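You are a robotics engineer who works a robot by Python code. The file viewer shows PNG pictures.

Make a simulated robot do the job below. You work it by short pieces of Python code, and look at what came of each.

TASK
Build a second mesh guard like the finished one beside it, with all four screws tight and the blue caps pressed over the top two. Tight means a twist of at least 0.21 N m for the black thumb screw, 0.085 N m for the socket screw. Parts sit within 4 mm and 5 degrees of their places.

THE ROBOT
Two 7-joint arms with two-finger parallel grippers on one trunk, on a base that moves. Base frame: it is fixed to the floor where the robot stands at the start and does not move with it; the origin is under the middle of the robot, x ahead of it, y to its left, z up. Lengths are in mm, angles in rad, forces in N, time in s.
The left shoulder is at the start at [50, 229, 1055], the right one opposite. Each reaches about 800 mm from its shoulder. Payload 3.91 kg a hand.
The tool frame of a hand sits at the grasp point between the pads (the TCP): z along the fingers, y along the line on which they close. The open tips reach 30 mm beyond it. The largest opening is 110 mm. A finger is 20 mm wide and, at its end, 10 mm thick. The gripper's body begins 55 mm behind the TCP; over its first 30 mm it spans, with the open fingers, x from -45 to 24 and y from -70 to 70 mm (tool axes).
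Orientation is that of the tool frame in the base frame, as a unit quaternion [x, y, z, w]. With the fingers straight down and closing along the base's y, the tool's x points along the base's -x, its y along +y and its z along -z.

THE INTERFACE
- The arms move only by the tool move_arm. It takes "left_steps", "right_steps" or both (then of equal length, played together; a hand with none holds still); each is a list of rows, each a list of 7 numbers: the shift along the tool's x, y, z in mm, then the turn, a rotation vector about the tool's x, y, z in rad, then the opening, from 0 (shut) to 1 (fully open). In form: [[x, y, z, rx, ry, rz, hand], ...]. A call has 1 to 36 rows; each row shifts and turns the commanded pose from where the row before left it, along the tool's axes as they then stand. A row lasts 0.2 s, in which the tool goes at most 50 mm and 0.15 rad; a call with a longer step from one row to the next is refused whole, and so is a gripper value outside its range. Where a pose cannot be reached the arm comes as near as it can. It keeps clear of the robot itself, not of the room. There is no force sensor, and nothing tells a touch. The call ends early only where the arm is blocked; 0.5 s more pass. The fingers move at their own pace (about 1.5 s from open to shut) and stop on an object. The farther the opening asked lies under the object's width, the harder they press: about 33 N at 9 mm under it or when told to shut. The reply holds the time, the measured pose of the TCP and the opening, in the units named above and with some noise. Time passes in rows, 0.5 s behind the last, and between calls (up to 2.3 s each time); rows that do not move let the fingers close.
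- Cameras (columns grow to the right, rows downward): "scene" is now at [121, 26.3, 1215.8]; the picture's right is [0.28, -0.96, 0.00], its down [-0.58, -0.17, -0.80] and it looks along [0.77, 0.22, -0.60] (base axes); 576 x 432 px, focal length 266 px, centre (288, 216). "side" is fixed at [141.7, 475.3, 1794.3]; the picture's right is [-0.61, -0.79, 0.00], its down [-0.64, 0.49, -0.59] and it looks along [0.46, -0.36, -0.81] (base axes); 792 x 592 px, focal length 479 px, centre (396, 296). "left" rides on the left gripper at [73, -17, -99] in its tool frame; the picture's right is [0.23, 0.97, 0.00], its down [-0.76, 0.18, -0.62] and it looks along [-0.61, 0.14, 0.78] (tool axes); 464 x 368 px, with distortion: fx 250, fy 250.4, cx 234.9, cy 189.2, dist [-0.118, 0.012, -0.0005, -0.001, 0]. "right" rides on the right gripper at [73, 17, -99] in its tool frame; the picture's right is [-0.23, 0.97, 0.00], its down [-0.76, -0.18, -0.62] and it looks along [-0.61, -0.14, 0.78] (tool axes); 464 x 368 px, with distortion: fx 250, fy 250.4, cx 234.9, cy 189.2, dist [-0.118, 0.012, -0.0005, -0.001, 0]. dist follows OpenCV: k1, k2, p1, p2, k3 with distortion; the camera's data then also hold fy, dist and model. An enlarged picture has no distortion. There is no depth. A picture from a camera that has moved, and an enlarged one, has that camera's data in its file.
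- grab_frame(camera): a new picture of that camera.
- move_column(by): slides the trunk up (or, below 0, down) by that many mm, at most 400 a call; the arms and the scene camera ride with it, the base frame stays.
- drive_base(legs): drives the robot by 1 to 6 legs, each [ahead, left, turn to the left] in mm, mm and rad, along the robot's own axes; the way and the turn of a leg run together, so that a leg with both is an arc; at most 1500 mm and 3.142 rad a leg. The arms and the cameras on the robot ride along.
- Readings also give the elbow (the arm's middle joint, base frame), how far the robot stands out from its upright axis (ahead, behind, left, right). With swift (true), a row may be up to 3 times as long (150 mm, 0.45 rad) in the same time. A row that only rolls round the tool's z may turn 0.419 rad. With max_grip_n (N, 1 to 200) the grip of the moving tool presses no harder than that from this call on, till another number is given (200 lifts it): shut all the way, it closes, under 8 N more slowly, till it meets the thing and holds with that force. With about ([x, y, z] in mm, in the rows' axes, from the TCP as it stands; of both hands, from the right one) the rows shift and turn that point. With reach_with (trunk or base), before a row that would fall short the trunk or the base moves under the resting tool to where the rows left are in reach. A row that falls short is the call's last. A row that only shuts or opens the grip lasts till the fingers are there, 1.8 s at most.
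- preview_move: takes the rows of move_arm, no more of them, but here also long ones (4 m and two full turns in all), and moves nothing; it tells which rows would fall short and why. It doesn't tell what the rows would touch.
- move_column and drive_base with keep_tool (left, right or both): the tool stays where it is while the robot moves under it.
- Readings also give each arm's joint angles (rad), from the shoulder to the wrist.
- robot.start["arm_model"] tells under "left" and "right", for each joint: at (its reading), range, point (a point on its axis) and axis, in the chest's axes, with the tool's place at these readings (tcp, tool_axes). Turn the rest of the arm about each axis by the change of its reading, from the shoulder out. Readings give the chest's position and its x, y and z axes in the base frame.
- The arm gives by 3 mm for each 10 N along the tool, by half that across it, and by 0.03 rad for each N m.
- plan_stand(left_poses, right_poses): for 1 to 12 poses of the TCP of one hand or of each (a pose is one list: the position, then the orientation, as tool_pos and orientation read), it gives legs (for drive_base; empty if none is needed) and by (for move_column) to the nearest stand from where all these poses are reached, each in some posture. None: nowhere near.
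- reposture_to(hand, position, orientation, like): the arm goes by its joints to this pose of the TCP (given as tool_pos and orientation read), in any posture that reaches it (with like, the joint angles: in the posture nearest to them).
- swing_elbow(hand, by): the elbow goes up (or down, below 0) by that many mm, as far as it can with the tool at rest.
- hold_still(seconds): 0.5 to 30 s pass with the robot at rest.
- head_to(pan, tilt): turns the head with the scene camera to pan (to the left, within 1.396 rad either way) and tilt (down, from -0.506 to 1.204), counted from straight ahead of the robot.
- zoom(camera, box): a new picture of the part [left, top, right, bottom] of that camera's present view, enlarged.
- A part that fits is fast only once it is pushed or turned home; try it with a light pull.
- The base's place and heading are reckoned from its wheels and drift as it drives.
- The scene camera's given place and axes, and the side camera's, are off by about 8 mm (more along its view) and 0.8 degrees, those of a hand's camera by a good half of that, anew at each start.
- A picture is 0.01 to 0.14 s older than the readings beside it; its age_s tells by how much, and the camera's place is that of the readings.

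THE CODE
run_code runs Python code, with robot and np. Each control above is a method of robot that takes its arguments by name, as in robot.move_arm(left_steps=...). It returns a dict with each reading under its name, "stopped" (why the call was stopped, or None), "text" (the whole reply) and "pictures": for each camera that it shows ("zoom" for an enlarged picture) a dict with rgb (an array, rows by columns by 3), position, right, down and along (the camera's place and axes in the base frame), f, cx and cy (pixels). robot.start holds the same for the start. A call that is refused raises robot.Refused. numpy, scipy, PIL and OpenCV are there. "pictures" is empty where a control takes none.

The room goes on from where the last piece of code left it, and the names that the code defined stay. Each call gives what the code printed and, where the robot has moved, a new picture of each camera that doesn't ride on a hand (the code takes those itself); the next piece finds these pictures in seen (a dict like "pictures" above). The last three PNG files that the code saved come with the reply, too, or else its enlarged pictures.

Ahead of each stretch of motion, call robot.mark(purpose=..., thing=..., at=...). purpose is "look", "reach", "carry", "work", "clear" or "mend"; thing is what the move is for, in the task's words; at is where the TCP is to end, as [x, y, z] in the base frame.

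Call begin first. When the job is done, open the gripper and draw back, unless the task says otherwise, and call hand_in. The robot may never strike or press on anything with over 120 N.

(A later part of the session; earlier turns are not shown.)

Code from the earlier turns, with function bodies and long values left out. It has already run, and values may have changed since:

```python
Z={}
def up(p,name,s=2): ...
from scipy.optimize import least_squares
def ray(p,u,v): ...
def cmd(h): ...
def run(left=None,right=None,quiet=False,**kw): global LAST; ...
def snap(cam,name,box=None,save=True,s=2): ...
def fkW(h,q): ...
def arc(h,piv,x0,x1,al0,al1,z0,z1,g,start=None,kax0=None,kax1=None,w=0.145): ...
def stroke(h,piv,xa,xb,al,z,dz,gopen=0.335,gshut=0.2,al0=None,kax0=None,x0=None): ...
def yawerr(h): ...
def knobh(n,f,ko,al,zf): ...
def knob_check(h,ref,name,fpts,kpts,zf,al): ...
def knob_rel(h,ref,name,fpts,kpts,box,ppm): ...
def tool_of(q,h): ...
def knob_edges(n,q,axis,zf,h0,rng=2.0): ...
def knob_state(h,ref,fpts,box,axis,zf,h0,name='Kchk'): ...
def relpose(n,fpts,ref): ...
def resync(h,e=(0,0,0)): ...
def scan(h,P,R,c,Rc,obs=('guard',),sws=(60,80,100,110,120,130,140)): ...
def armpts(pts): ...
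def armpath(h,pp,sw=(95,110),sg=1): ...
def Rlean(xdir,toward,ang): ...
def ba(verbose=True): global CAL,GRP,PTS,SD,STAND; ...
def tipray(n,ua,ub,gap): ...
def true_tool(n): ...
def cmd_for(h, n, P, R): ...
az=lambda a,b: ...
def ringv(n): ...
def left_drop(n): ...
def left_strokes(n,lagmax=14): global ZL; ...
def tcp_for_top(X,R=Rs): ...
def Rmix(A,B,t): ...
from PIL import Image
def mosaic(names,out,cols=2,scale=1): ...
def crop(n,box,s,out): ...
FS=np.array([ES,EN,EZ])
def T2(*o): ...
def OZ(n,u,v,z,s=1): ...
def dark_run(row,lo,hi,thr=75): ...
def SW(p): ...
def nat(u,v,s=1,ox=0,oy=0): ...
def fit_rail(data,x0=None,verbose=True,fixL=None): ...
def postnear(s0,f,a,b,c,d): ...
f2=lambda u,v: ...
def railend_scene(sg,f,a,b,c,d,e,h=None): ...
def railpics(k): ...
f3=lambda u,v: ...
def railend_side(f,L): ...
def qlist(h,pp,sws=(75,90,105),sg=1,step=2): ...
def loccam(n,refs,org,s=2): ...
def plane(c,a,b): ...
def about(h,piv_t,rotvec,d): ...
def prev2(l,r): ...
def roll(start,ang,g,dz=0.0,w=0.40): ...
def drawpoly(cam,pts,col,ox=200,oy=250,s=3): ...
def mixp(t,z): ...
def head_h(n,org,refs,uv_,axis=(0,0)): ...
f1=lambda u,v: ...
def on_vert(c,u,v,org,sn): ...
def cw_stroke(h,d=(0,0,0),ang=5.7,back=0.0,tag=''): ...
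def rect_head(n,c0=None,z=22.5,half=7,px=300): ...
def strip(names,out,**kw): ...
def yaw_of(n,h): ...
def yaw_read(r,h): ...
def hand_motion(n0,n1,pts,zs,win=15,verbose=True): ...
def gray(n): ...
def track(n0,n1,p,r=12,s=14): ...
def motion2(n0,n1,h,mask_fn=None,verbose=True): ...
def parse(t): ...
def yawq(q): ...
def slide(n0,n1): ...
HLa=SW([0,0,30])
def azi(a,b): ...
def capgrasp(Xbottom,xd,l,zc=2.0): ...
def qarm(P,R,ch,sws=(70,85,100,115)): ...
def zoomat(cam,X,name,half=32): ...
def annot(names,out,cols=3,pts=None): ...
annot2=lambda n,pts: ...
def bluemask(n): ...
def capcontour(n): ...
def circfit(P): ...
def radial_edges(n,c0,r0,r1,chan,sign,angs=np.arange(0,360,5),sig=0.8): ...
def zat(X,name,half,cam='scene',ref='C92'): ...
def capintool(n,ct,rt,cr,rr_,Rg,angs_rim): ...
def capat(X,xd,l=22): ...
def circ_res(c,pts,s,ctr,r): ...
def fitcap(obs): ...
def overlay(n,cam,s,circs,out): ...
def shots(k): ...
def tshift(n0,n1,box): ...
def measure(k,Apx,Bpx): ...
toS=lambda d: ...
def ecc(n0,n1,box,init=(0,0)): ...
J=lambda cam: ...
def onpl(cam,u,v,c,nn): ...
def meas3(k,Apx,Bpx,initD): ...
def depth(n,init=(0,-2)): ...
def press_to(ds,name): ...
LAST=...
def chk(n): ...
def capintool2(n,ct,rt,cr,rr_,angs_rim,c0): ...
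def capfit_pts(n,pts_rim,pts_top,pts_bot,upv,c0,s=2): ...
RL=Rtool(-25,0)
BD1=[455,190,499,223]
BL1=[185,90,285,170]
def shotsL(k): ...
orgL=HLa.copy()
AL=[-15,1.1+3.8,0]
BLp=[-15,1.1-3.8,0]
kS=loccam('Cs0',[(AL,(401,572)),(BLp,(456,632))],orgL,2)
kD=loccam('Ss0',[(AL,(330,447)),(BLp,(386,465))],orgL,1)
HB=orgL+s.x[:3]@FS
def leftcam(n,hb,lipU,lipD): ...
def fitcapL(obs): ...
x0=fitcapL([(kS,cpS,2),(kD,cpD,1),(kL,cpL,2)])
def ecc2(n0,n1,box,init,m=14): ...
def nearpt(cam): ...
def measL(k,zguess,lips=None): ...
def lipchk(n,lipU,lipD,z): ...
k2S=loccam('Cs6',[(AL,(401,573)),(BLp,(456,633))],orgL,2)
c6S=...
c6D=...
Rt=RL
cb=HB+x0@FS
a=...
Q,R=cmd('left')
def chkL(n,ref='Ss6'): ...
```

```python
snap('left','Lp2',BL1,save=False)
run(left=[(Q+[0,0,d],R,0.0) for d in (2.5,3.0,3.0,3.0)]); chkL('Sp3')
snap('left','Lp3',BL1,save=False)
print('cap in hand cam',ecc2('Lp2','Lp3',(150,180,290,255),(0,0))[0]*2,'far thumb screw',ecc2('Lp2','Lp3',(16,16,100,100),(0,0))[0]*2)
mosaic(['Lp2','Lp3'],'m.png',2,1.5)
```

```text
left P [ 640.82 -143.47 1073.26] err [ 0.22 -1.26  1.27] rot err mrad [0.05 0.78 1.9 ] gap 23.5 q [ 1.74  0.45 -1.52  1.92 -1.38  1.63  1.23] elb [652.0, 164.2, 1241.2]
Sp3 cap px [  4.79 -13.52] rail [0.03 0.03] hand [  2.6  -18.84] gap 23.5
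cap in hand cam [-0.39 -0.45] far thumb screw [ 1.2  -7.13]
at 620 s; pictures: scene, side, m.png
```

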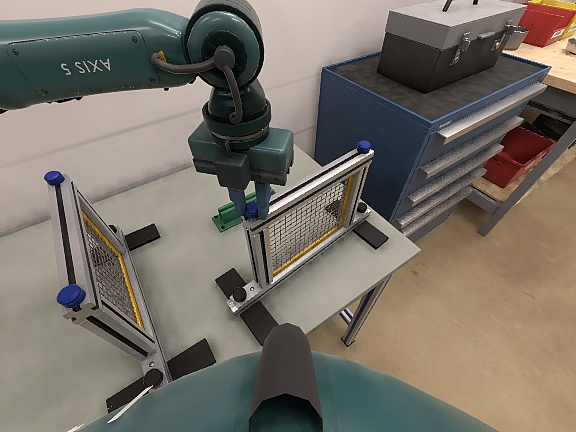

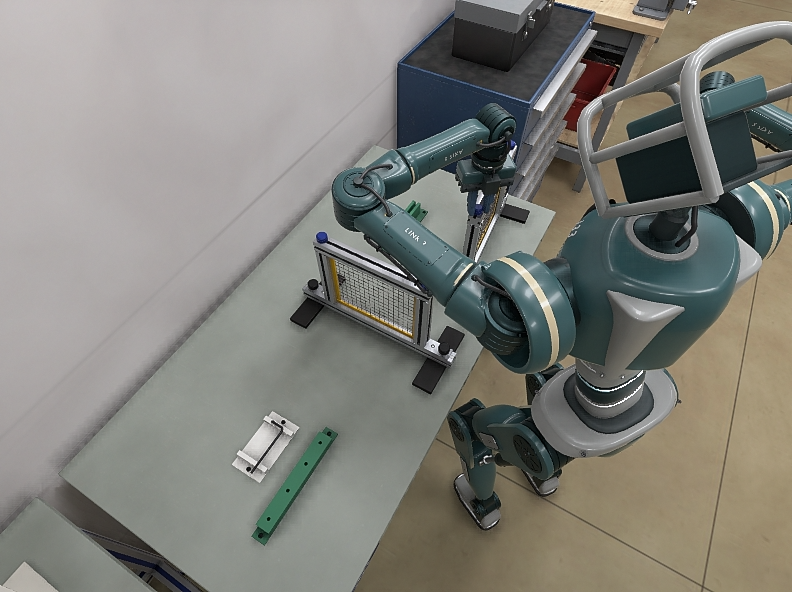

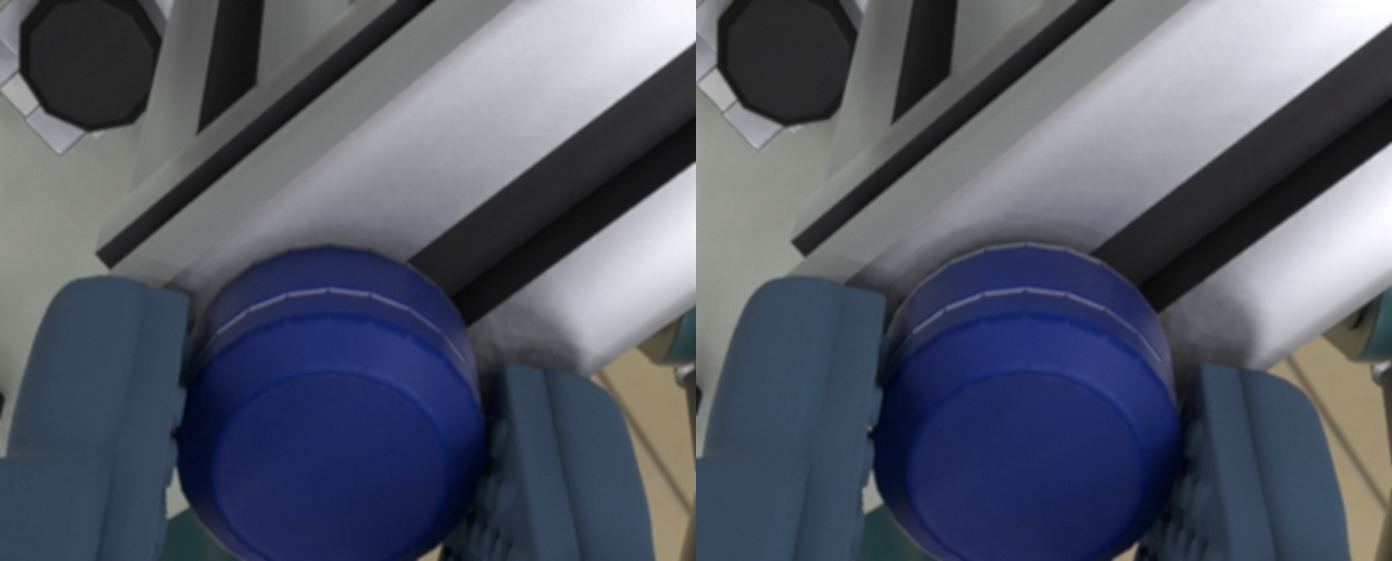

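```python
robot.mark(purpose='mend',thing='blue cap',at=[float(x) for x in Q])
P,R=cmd('left')
run(left=[(P+[0,0,d],R,0.0) for d in (1.5,3.5,5.6,5.6)],max_grip_n=200)
shotsL(7); x=measL(7,8.3)
```

```text
left P [ 639.54 -141.99 1080.06] err [-1.06  0.21  2.47] rot err mrad [ 2.76 -1.15  0.48] gap 23.0 q [ 1.75  0.45 -1.52  1.91 -1.37  1.64  1.23] elb [648.4, 163.0, 1244.1]
by readings [-0.95 -0.31  9.07] tilt [ 0.33 -0.33] cmd [-0.2   0.45  6.6 ]
cap rel. head [0.52 0.3  8.66] res [-0.    0.04 -0.01 -0.04] match 0.8 0.86 0.97 0.98 rail px [-0.33  0.34] [0.14 0.09]
at 621 s; pictures: scene, side, a.png, Ls7.png, Ss7.png
```

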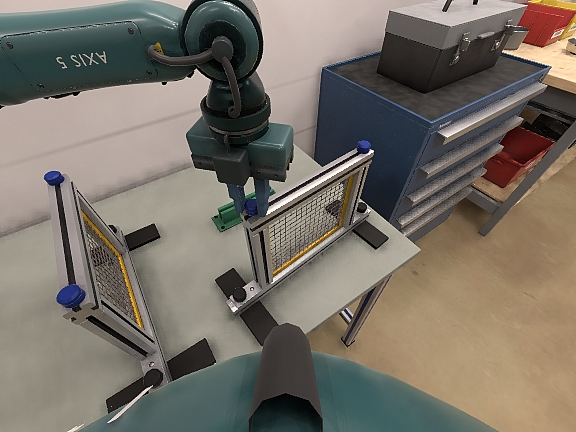

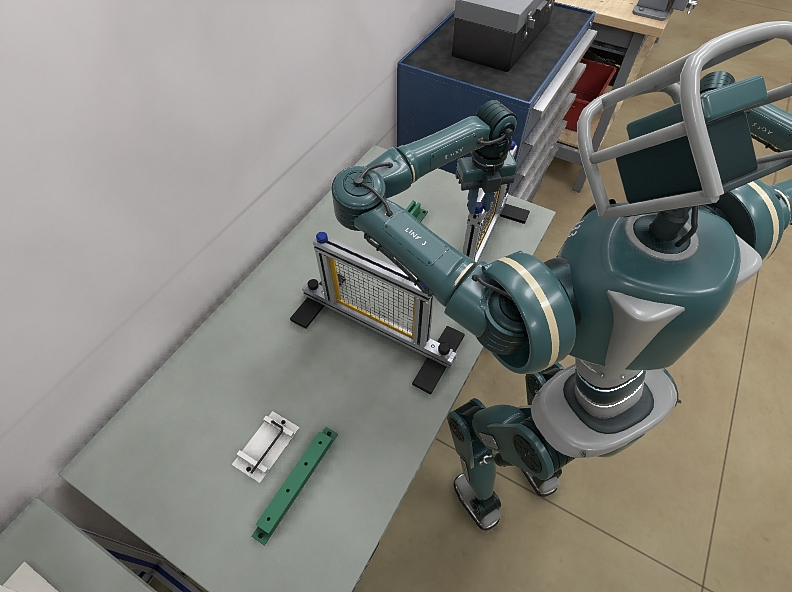

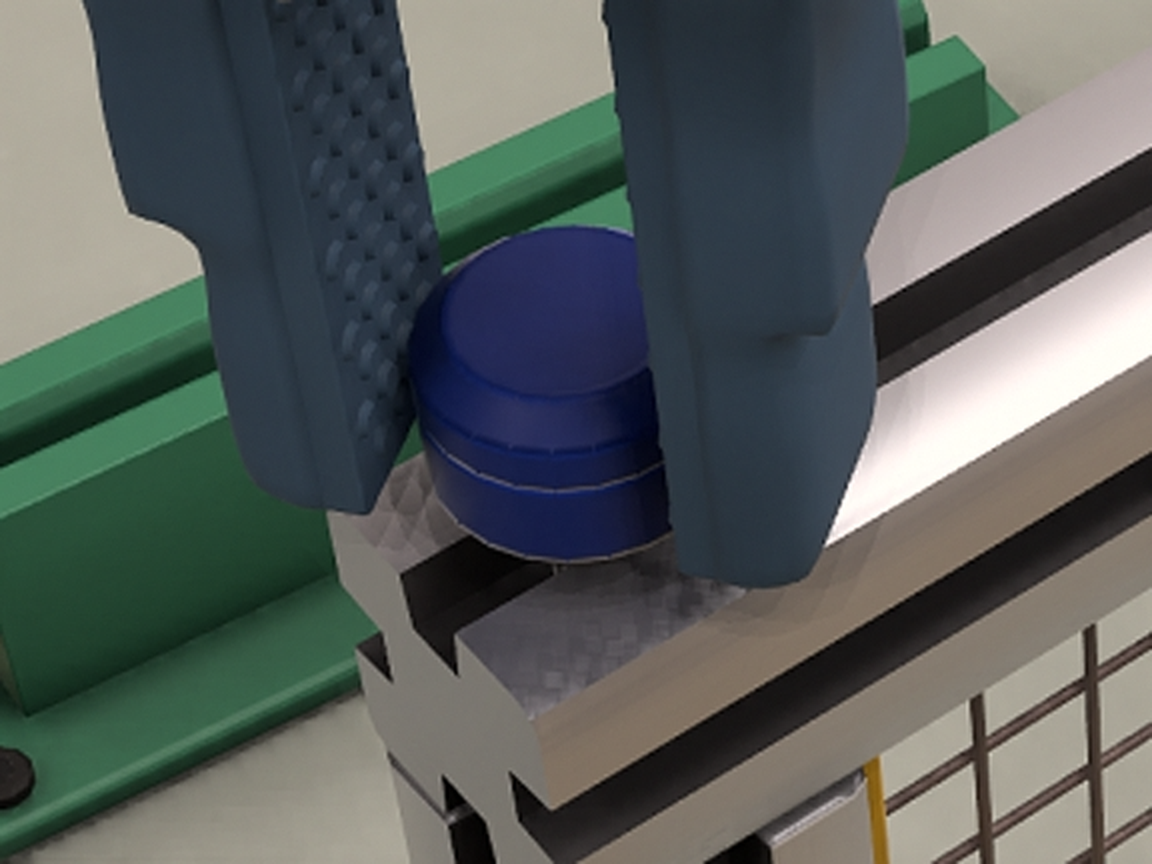

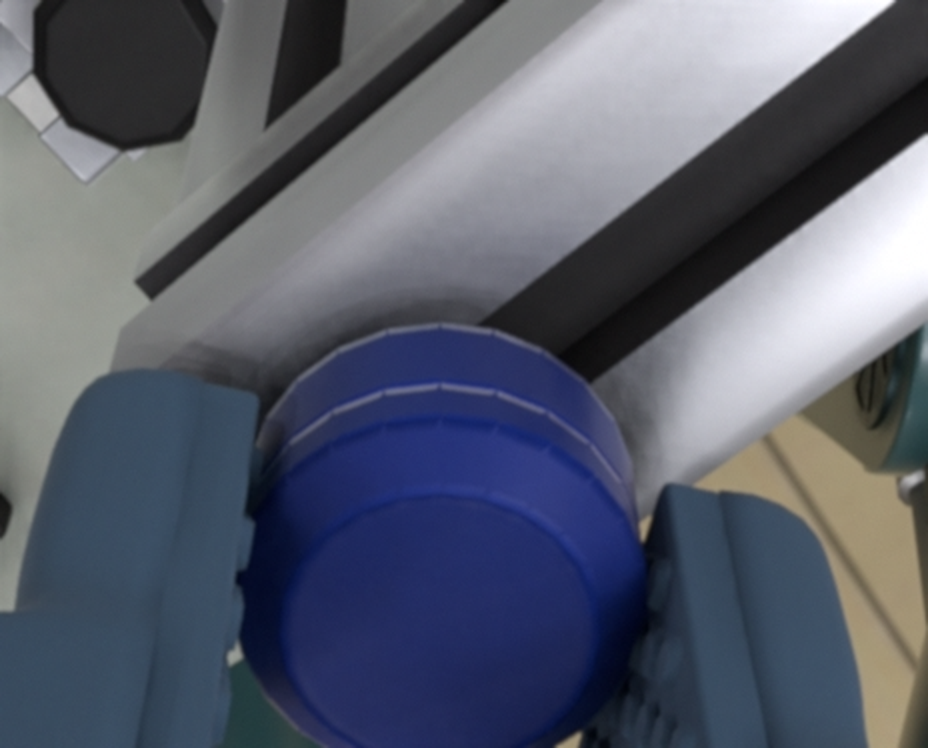

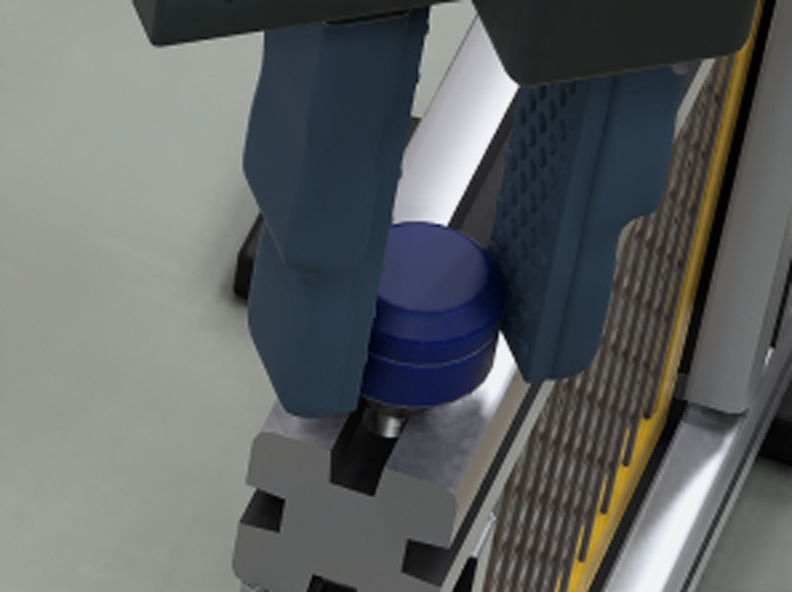

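```python
robot.mark(purpose='work',thing='blue cap',at=[float(x) for x in Q])
P,R=cmd('left')
run(left=[(P+np.array([-0.15,0,-d])@FS,R,0.0) for d in (1.5,3.0,4.3,5.0)])
shotsL(8); x=measL(8,4)
```

```text
left P [ 639.46 -142.63 1074.79] err [-1.07 -0.56  2.21] rot err mrad [ 1.92 -0.47  1.23] gap 23.0 q [ 1.75  0.46 -1.52  1.92 -1.38  1.64  1.23] elb [652.4, 164.0, 1242.9]
by readings [-0.41 -0.72  3.81] tilt [ 0.31 -0.27] cmd [-0.35  0.45  1.6 ]
cap rel. head [0.1  0.8  4.36] res [-0.    0.02 -0.01 -0.02] match 0.73 0.87 0.96 0.98 rail px [-0.27  0.34] [0.14 0.08]
at 622 s; pictures: scene, side, a.png, Ls8.png, Ss8.png
```

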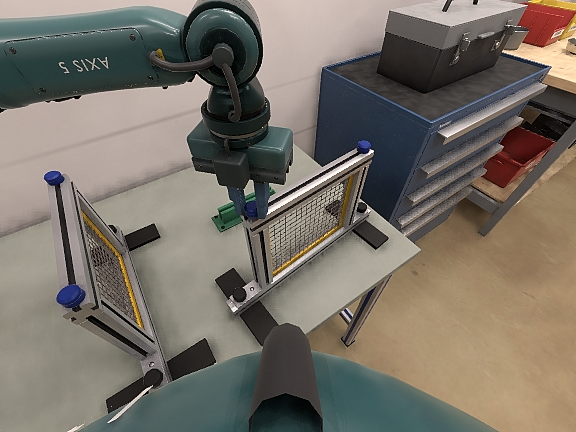

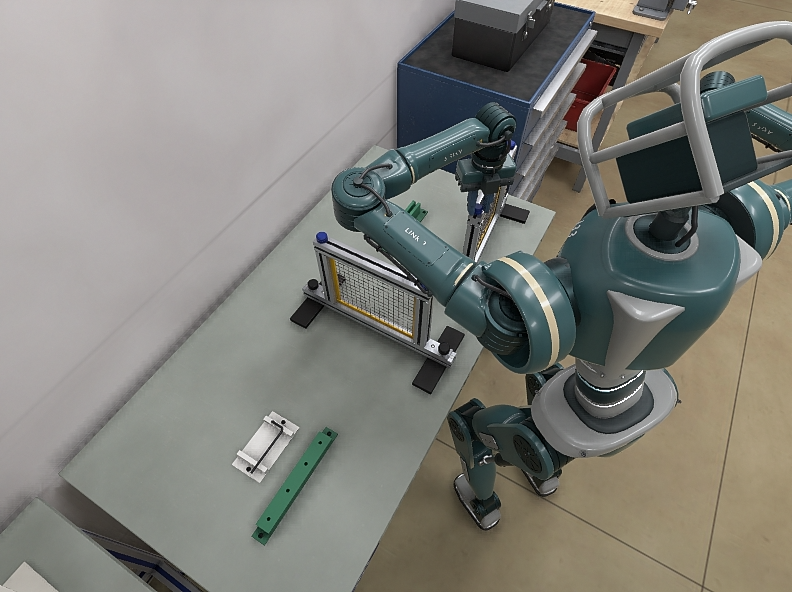

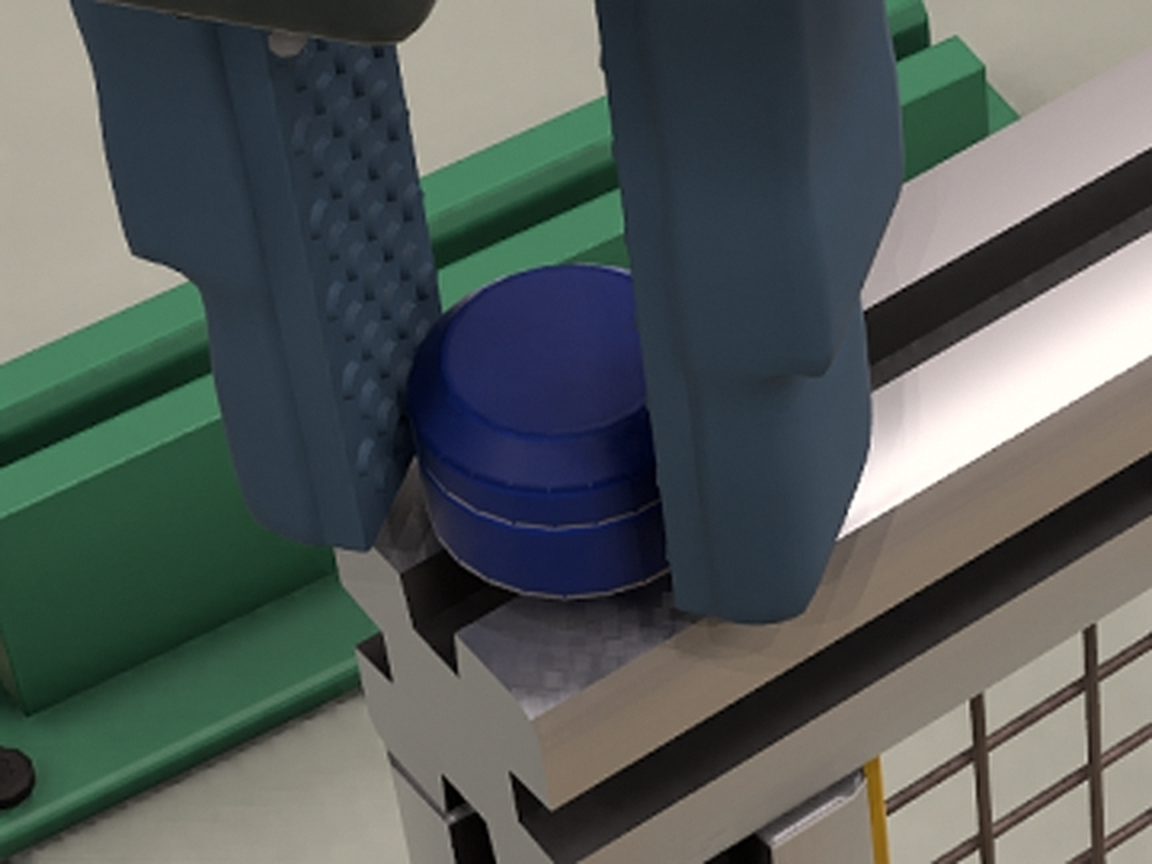

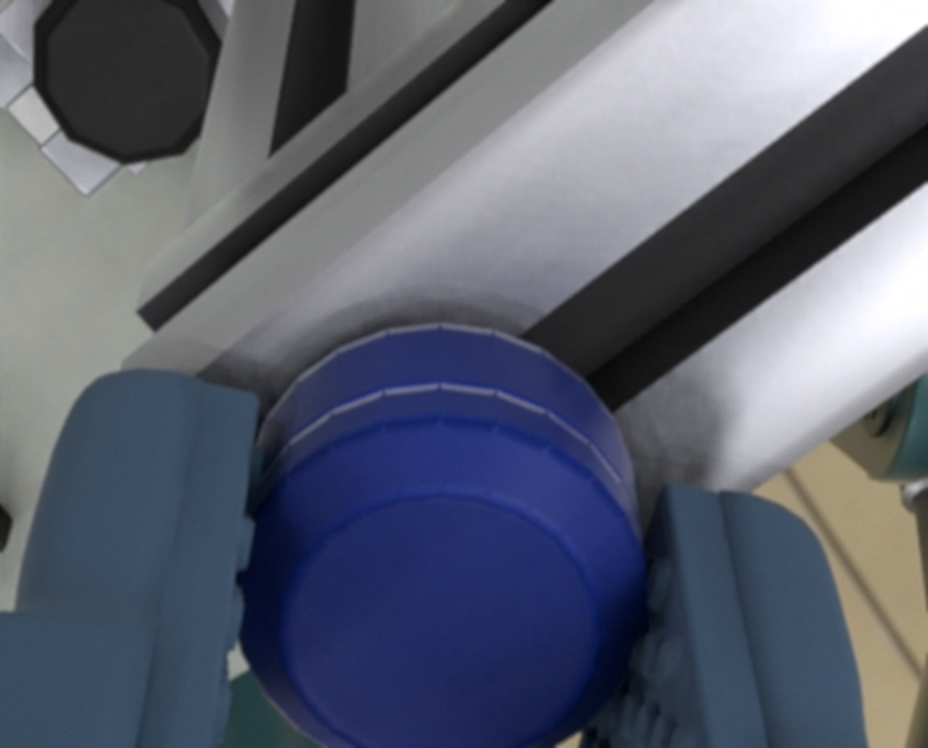

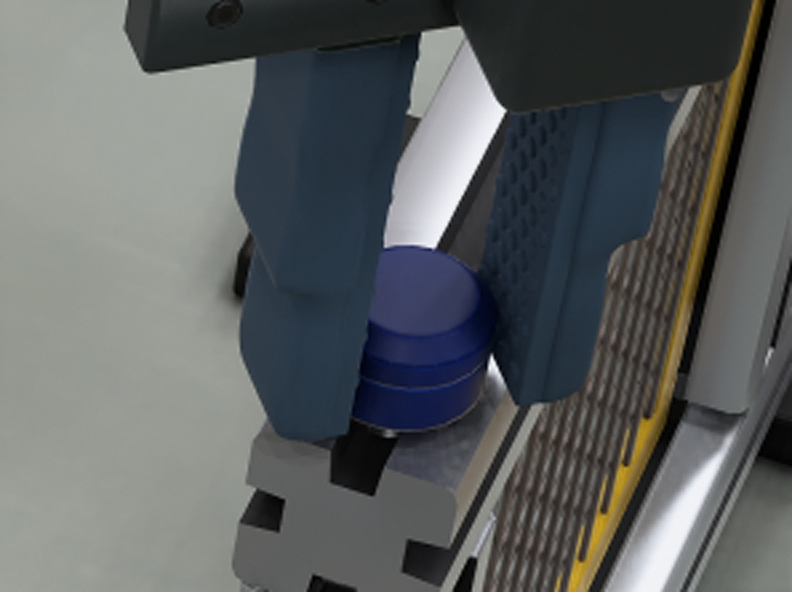

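```python
P,R=cmd('left')
PhL=P+np.array([0.1,-0.2,0.1-x[2]])@FS
run(left=[(P+(PhL-P)*0.45,R,0.0),(P+(PhL-P)*0.9,R,0.0)]+[(PhL-[0,0,d],R,0.0) for d in (2,4.5,7,9.5,9.5,9.5)])
shotsL(9); measL(9,0.3)
run(left=[(PhL-[0,0,d],R,0.0) for d in (7,4,2,0.7,0.3,0.3)]+[(PhL-[0,0,0.3],R,0.265)]*3)
shotsL(10); measL(10,0)
```

```text
left P [ 640.67 -142.05 1069.59] err [ 0.27  0.2  10.77] rot err mrad [-1.91 -7.92  3.18] gap 23.0 q [ 1.75  0.46 -1.54  1.92 -1.39  1.61  1.23] elb [651.4, 163.4, 1239.5]
by readings [-0.13  0.78 -1.38] tilt [-0.09 -0.54] cmd [ -0.25   0.25 -12.16]
cap rel. head [0.64 0.86 0.59] res [-0.    0.05 -0.02 -0.05] match 0.69 0.83 0.93 0.96 rail px [ 1.11 -2.95] [0.18 0.11]
left P [ 638.46 -144.35 1068.87] err [-1.94 -2.09  0.85] rot err mrad [-0.91 -2.92  3.2 ] gap 29.0 q [ 1.75  0.45 -1.54  1.92 -1.39  1.62  1.24] elb [650.4, 162.3, 1242.1]
by readings [ 0.76 -2.37 -2.11] tilt [ 0.1  -0.32] cmd [-0.25  0.25 -2.96]
cap rel. head [0.68 0.97 1.26] res [-0.    0.07 -0.02 -0.07] match 0.77 0.87 0.93 0.95 rail px [-0.26 -0.14] [0.18 0.15]
at 626 s; pictures: scene, side, a.png, Ls10.png, Ss10.png
```

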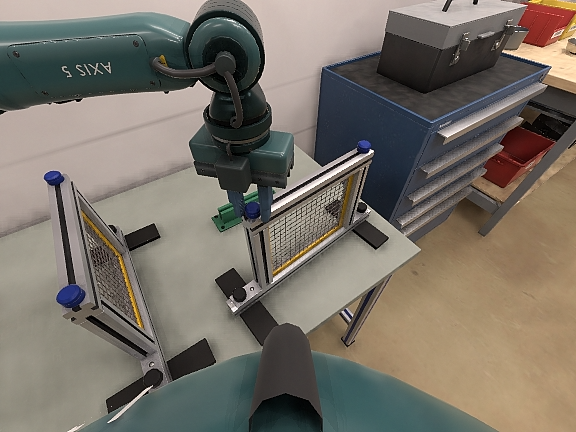

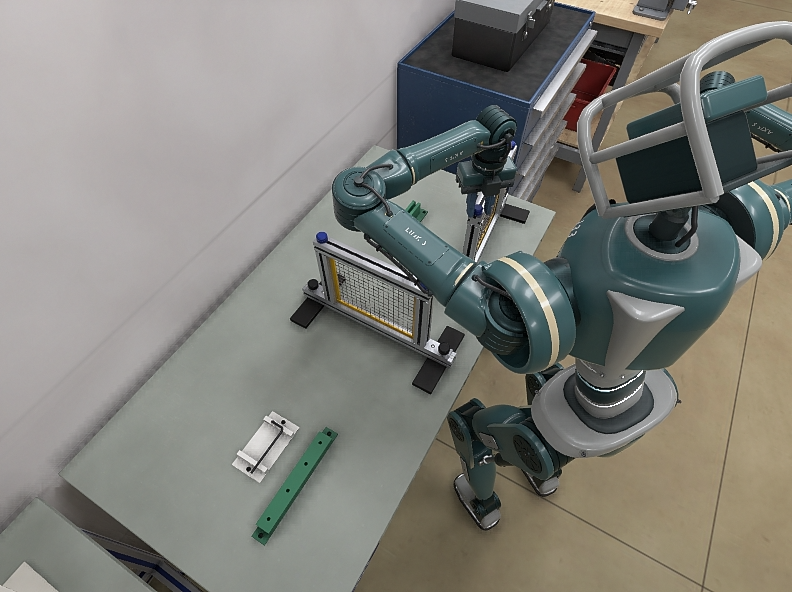

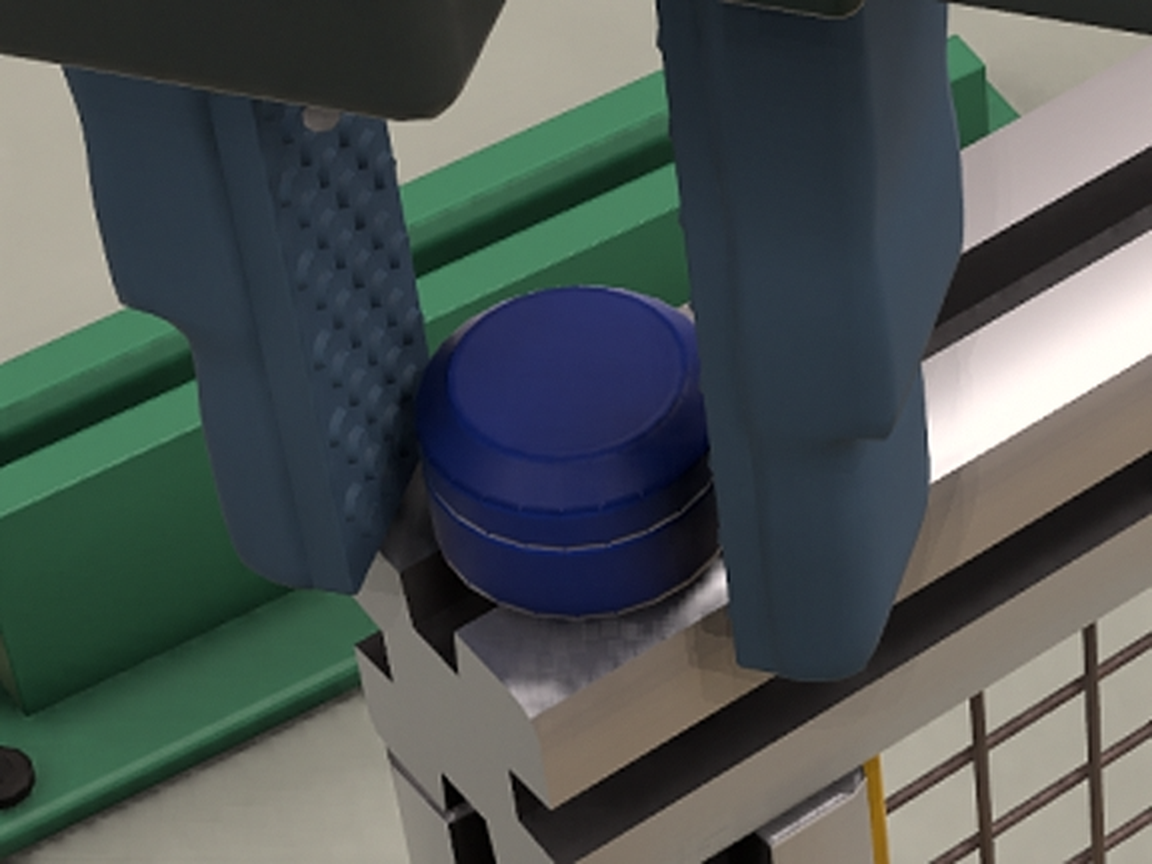

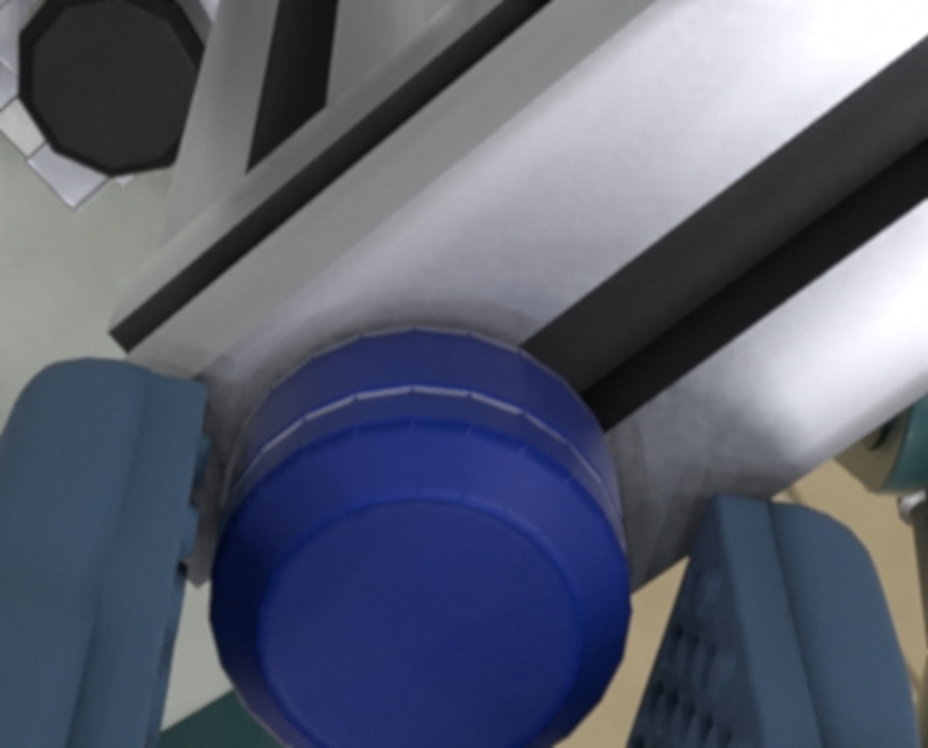

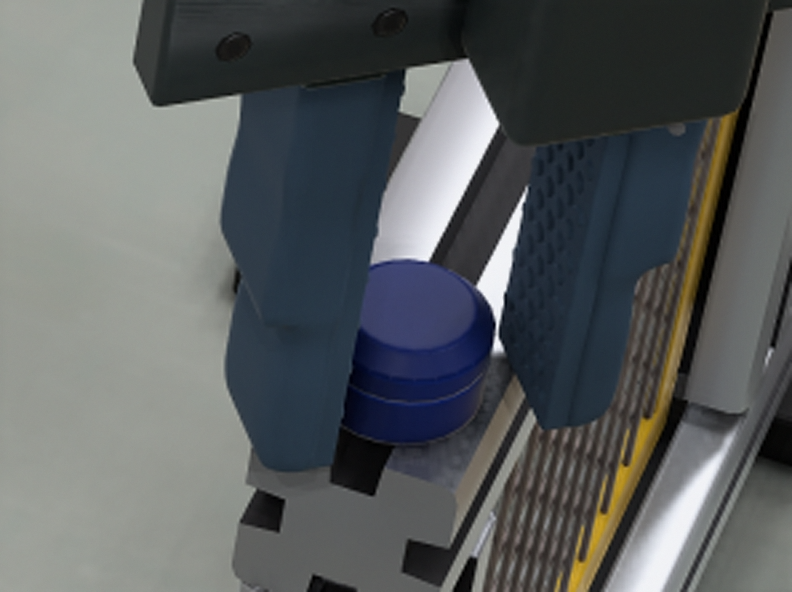

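```python
P,R=cmd('left')
Q=P+[0,0,2.0]-0.6*R[:,1]
run(left=[(P+(Q-P)*0.6,R,0.265),(Q,R,0.265),(Q,R,0.265)])
shotsL(11); measL(11,1.2)
print('cap in hand cam vs centred',ecc2('Ls7','Ls11',(150,180,290,255),(0,0),m=20)[0]*2/17)
```

```text
left P [ 638.39 -143.37 1070.4 ] err [-2.26 -1.66  0.38] rot err mrad [-0.73 -5.28  3.76] gap 29.0 q [ 1.75  0.46 -1.54  1.93 -1.38  1.62  1.24] elb [649.8, 164.2, 1245.9]
by readings [-0.11 -1.91 -0.58] tilt [ 0.04 -0.44] cmd [-0.61  0.73 -0.96]
cap rel. head [0.66 0.97 1.27] res [-0.    0.06 -0.02 -0.07] match 0.77 0.86 0.94 0.96 rail px [-0.19 -0.21] [0.19 0.16]
cap in hand cam vs centred [ 0.25 -0.44]
at 627 s; pictures: scene, side, a.png, Ls11.png, Ss11.png
```

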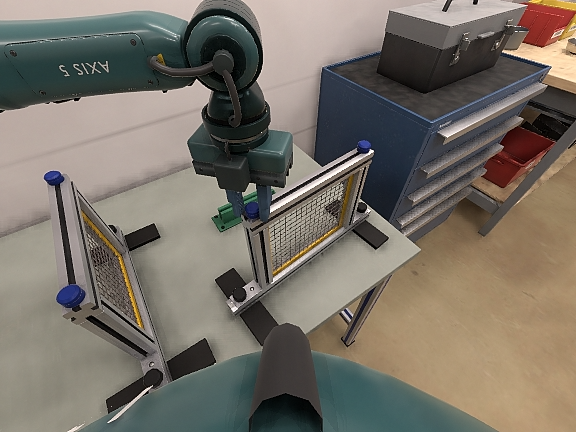

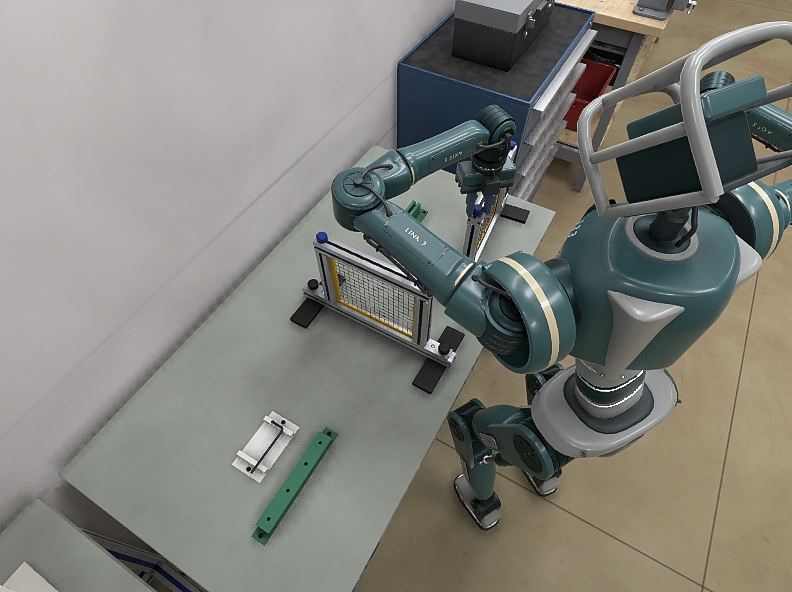

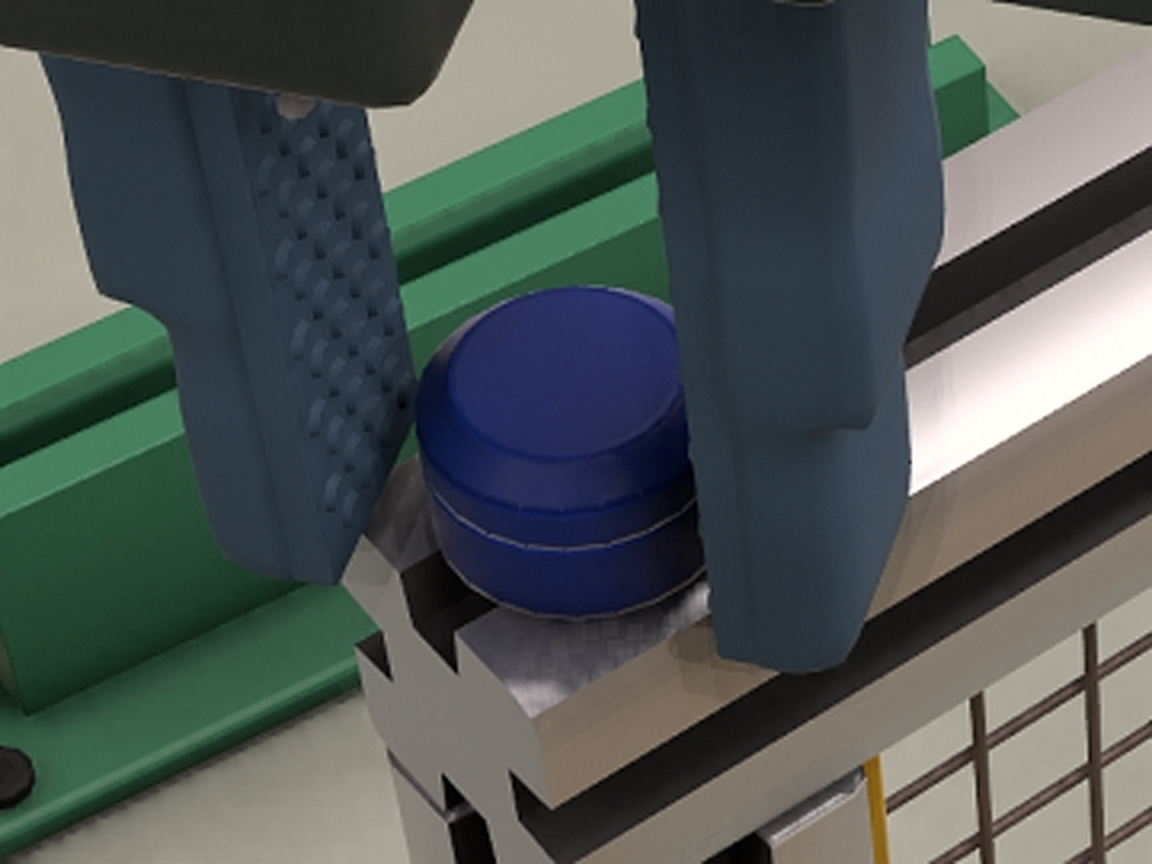

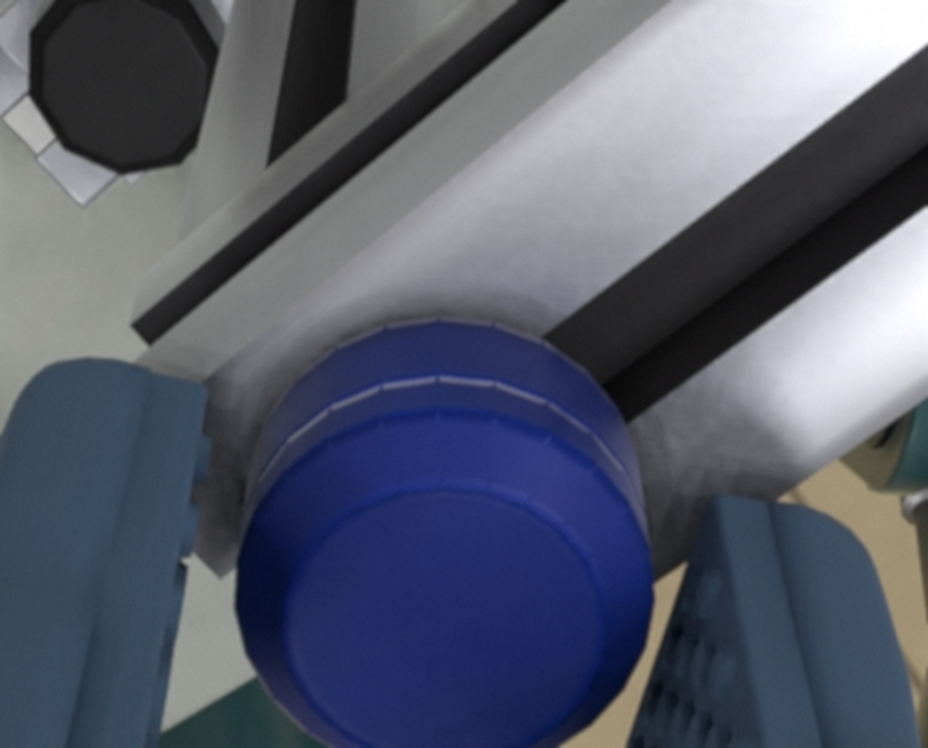

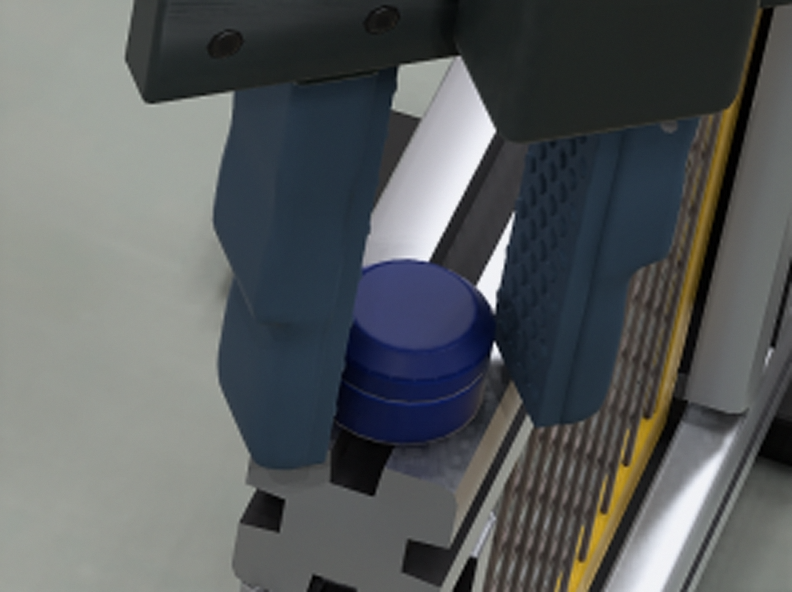

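```python
Q,R=cmd('left')
run(left=[(Q,R,0.0)]*5,max_grip_n=6,quiet=True); chkL('Sq0','Ss11'); snap('left','Lq0',BL1,save=False)
run(left=[(Q+[0,0,d],R,0.0) for d in (0.6,1.1,1.1)],quiet=True); chkL('Sq1','Ss11')
run(left=[(Q+[0,0,d],R,0.0) for d in (1.7,1.7,1.7)]); chkL('Sq2','Ss11'); snap('left','Lq2',BL1,save=False)
print('cap in hand cam',ecc2('Lq0','Lq2',(150,180,290,255),(0,0))[0]*2,'far thumb screw',ecc2('Lq0','Lq2',(16,16,100,100),(0,0))[0]*2)
mosaic(['Sq0','Sq2'],'m.png',2)
```

```text
Sq0 cap px [-0.14  0.05] rail [-0.01 -0.01] hand [-0.48 -0.49] gap 23.7
Sq1 cap px [ 2.6  -6.49] rail [-0.01  0.01] hand [ 3.96 -8.9 ] gap 23.7
left P [ 638.13 -142.6  1071.91] err [-2.53 -0.88  0.19] rot err mrad [-0.71 -2.41  2.78] gap 23.7 q [ 1.75  0.46 -1.54  1.92 -1.38  1.62  1.24] elb [650.1, 158.5, 1243.1]
Sq2 cap px [  2.14 -10.74] rail [-0.01  0.  ] hand [  1.27 -14.77] gap 23.7
cap in hand cam [-0.11  0.01] far thumb screw [ 1.9  -7.22]
at 630 s; pictures: scene, side, m.png
```

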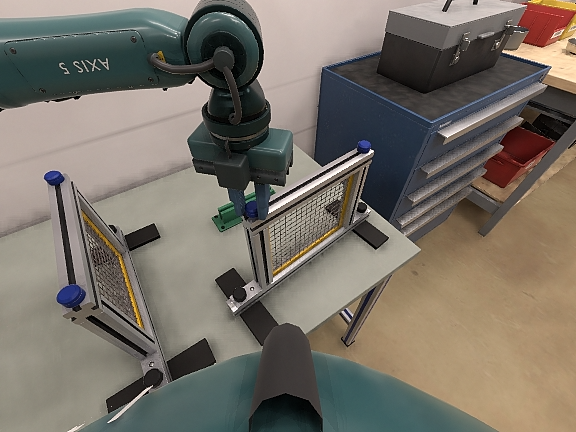

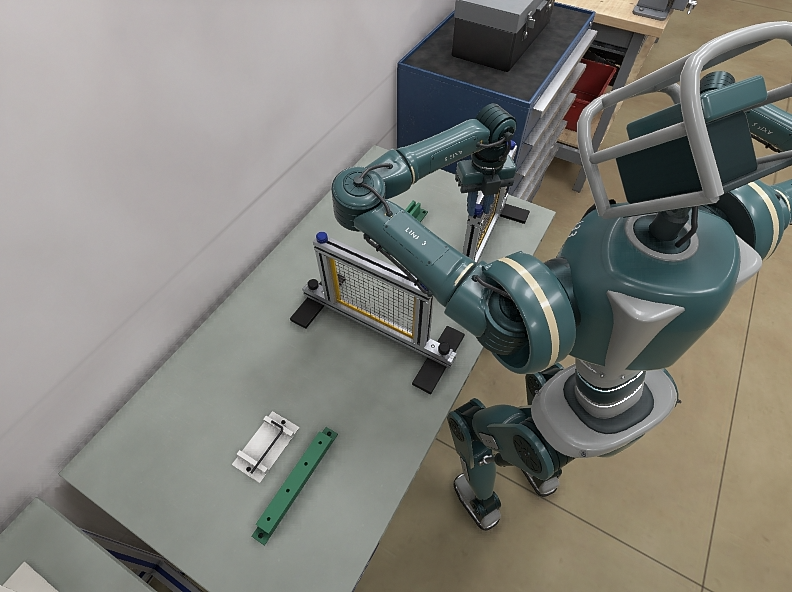

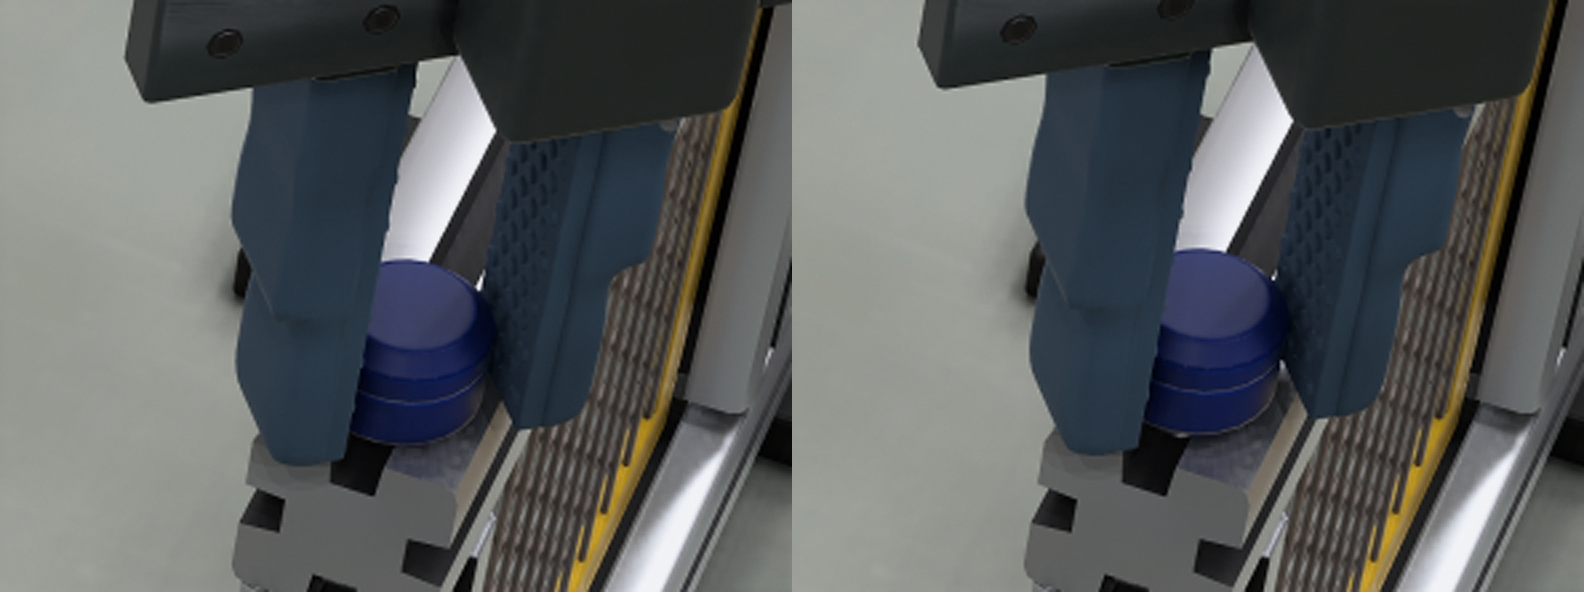

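```python
robot.mark(purpose='mend',thing='blue cap',at=[float(x) for x in Q])
P,R=cmd('left')
run(left=[(P+[0,0,d],R,0.0) for d in (2,5,8,8)],max_grip_n=200)
shotsL(12); x=measL(12,11)
```

```text
left P [ 639.14 -143.28 1081.71] err [-1.52 -1.57  1.98] rot err mrad [ 0.03 -2.66  3.51] gap 23.0 q [ 1.77  0.46 -1.52  1.91 -1.36  1.64  1.23] elb [649.5, 161.3, 1247.0]
by readings [ 0.1  -1.27 10.72] tilt [ 0.15 -0.33] cmd [-0.61  0.73  8.74]
cap rel. head [ 0.57  0.79 12.68] res [-0.    0.03 -0.01 -0.03] match 0.77 0.84 0.97 0.97 rail px [ 0.11 -0.49] [0.18 0.1 ]
at 630 s; pictures: scene, side, a.png, Ls12.png, Ss12.png
```

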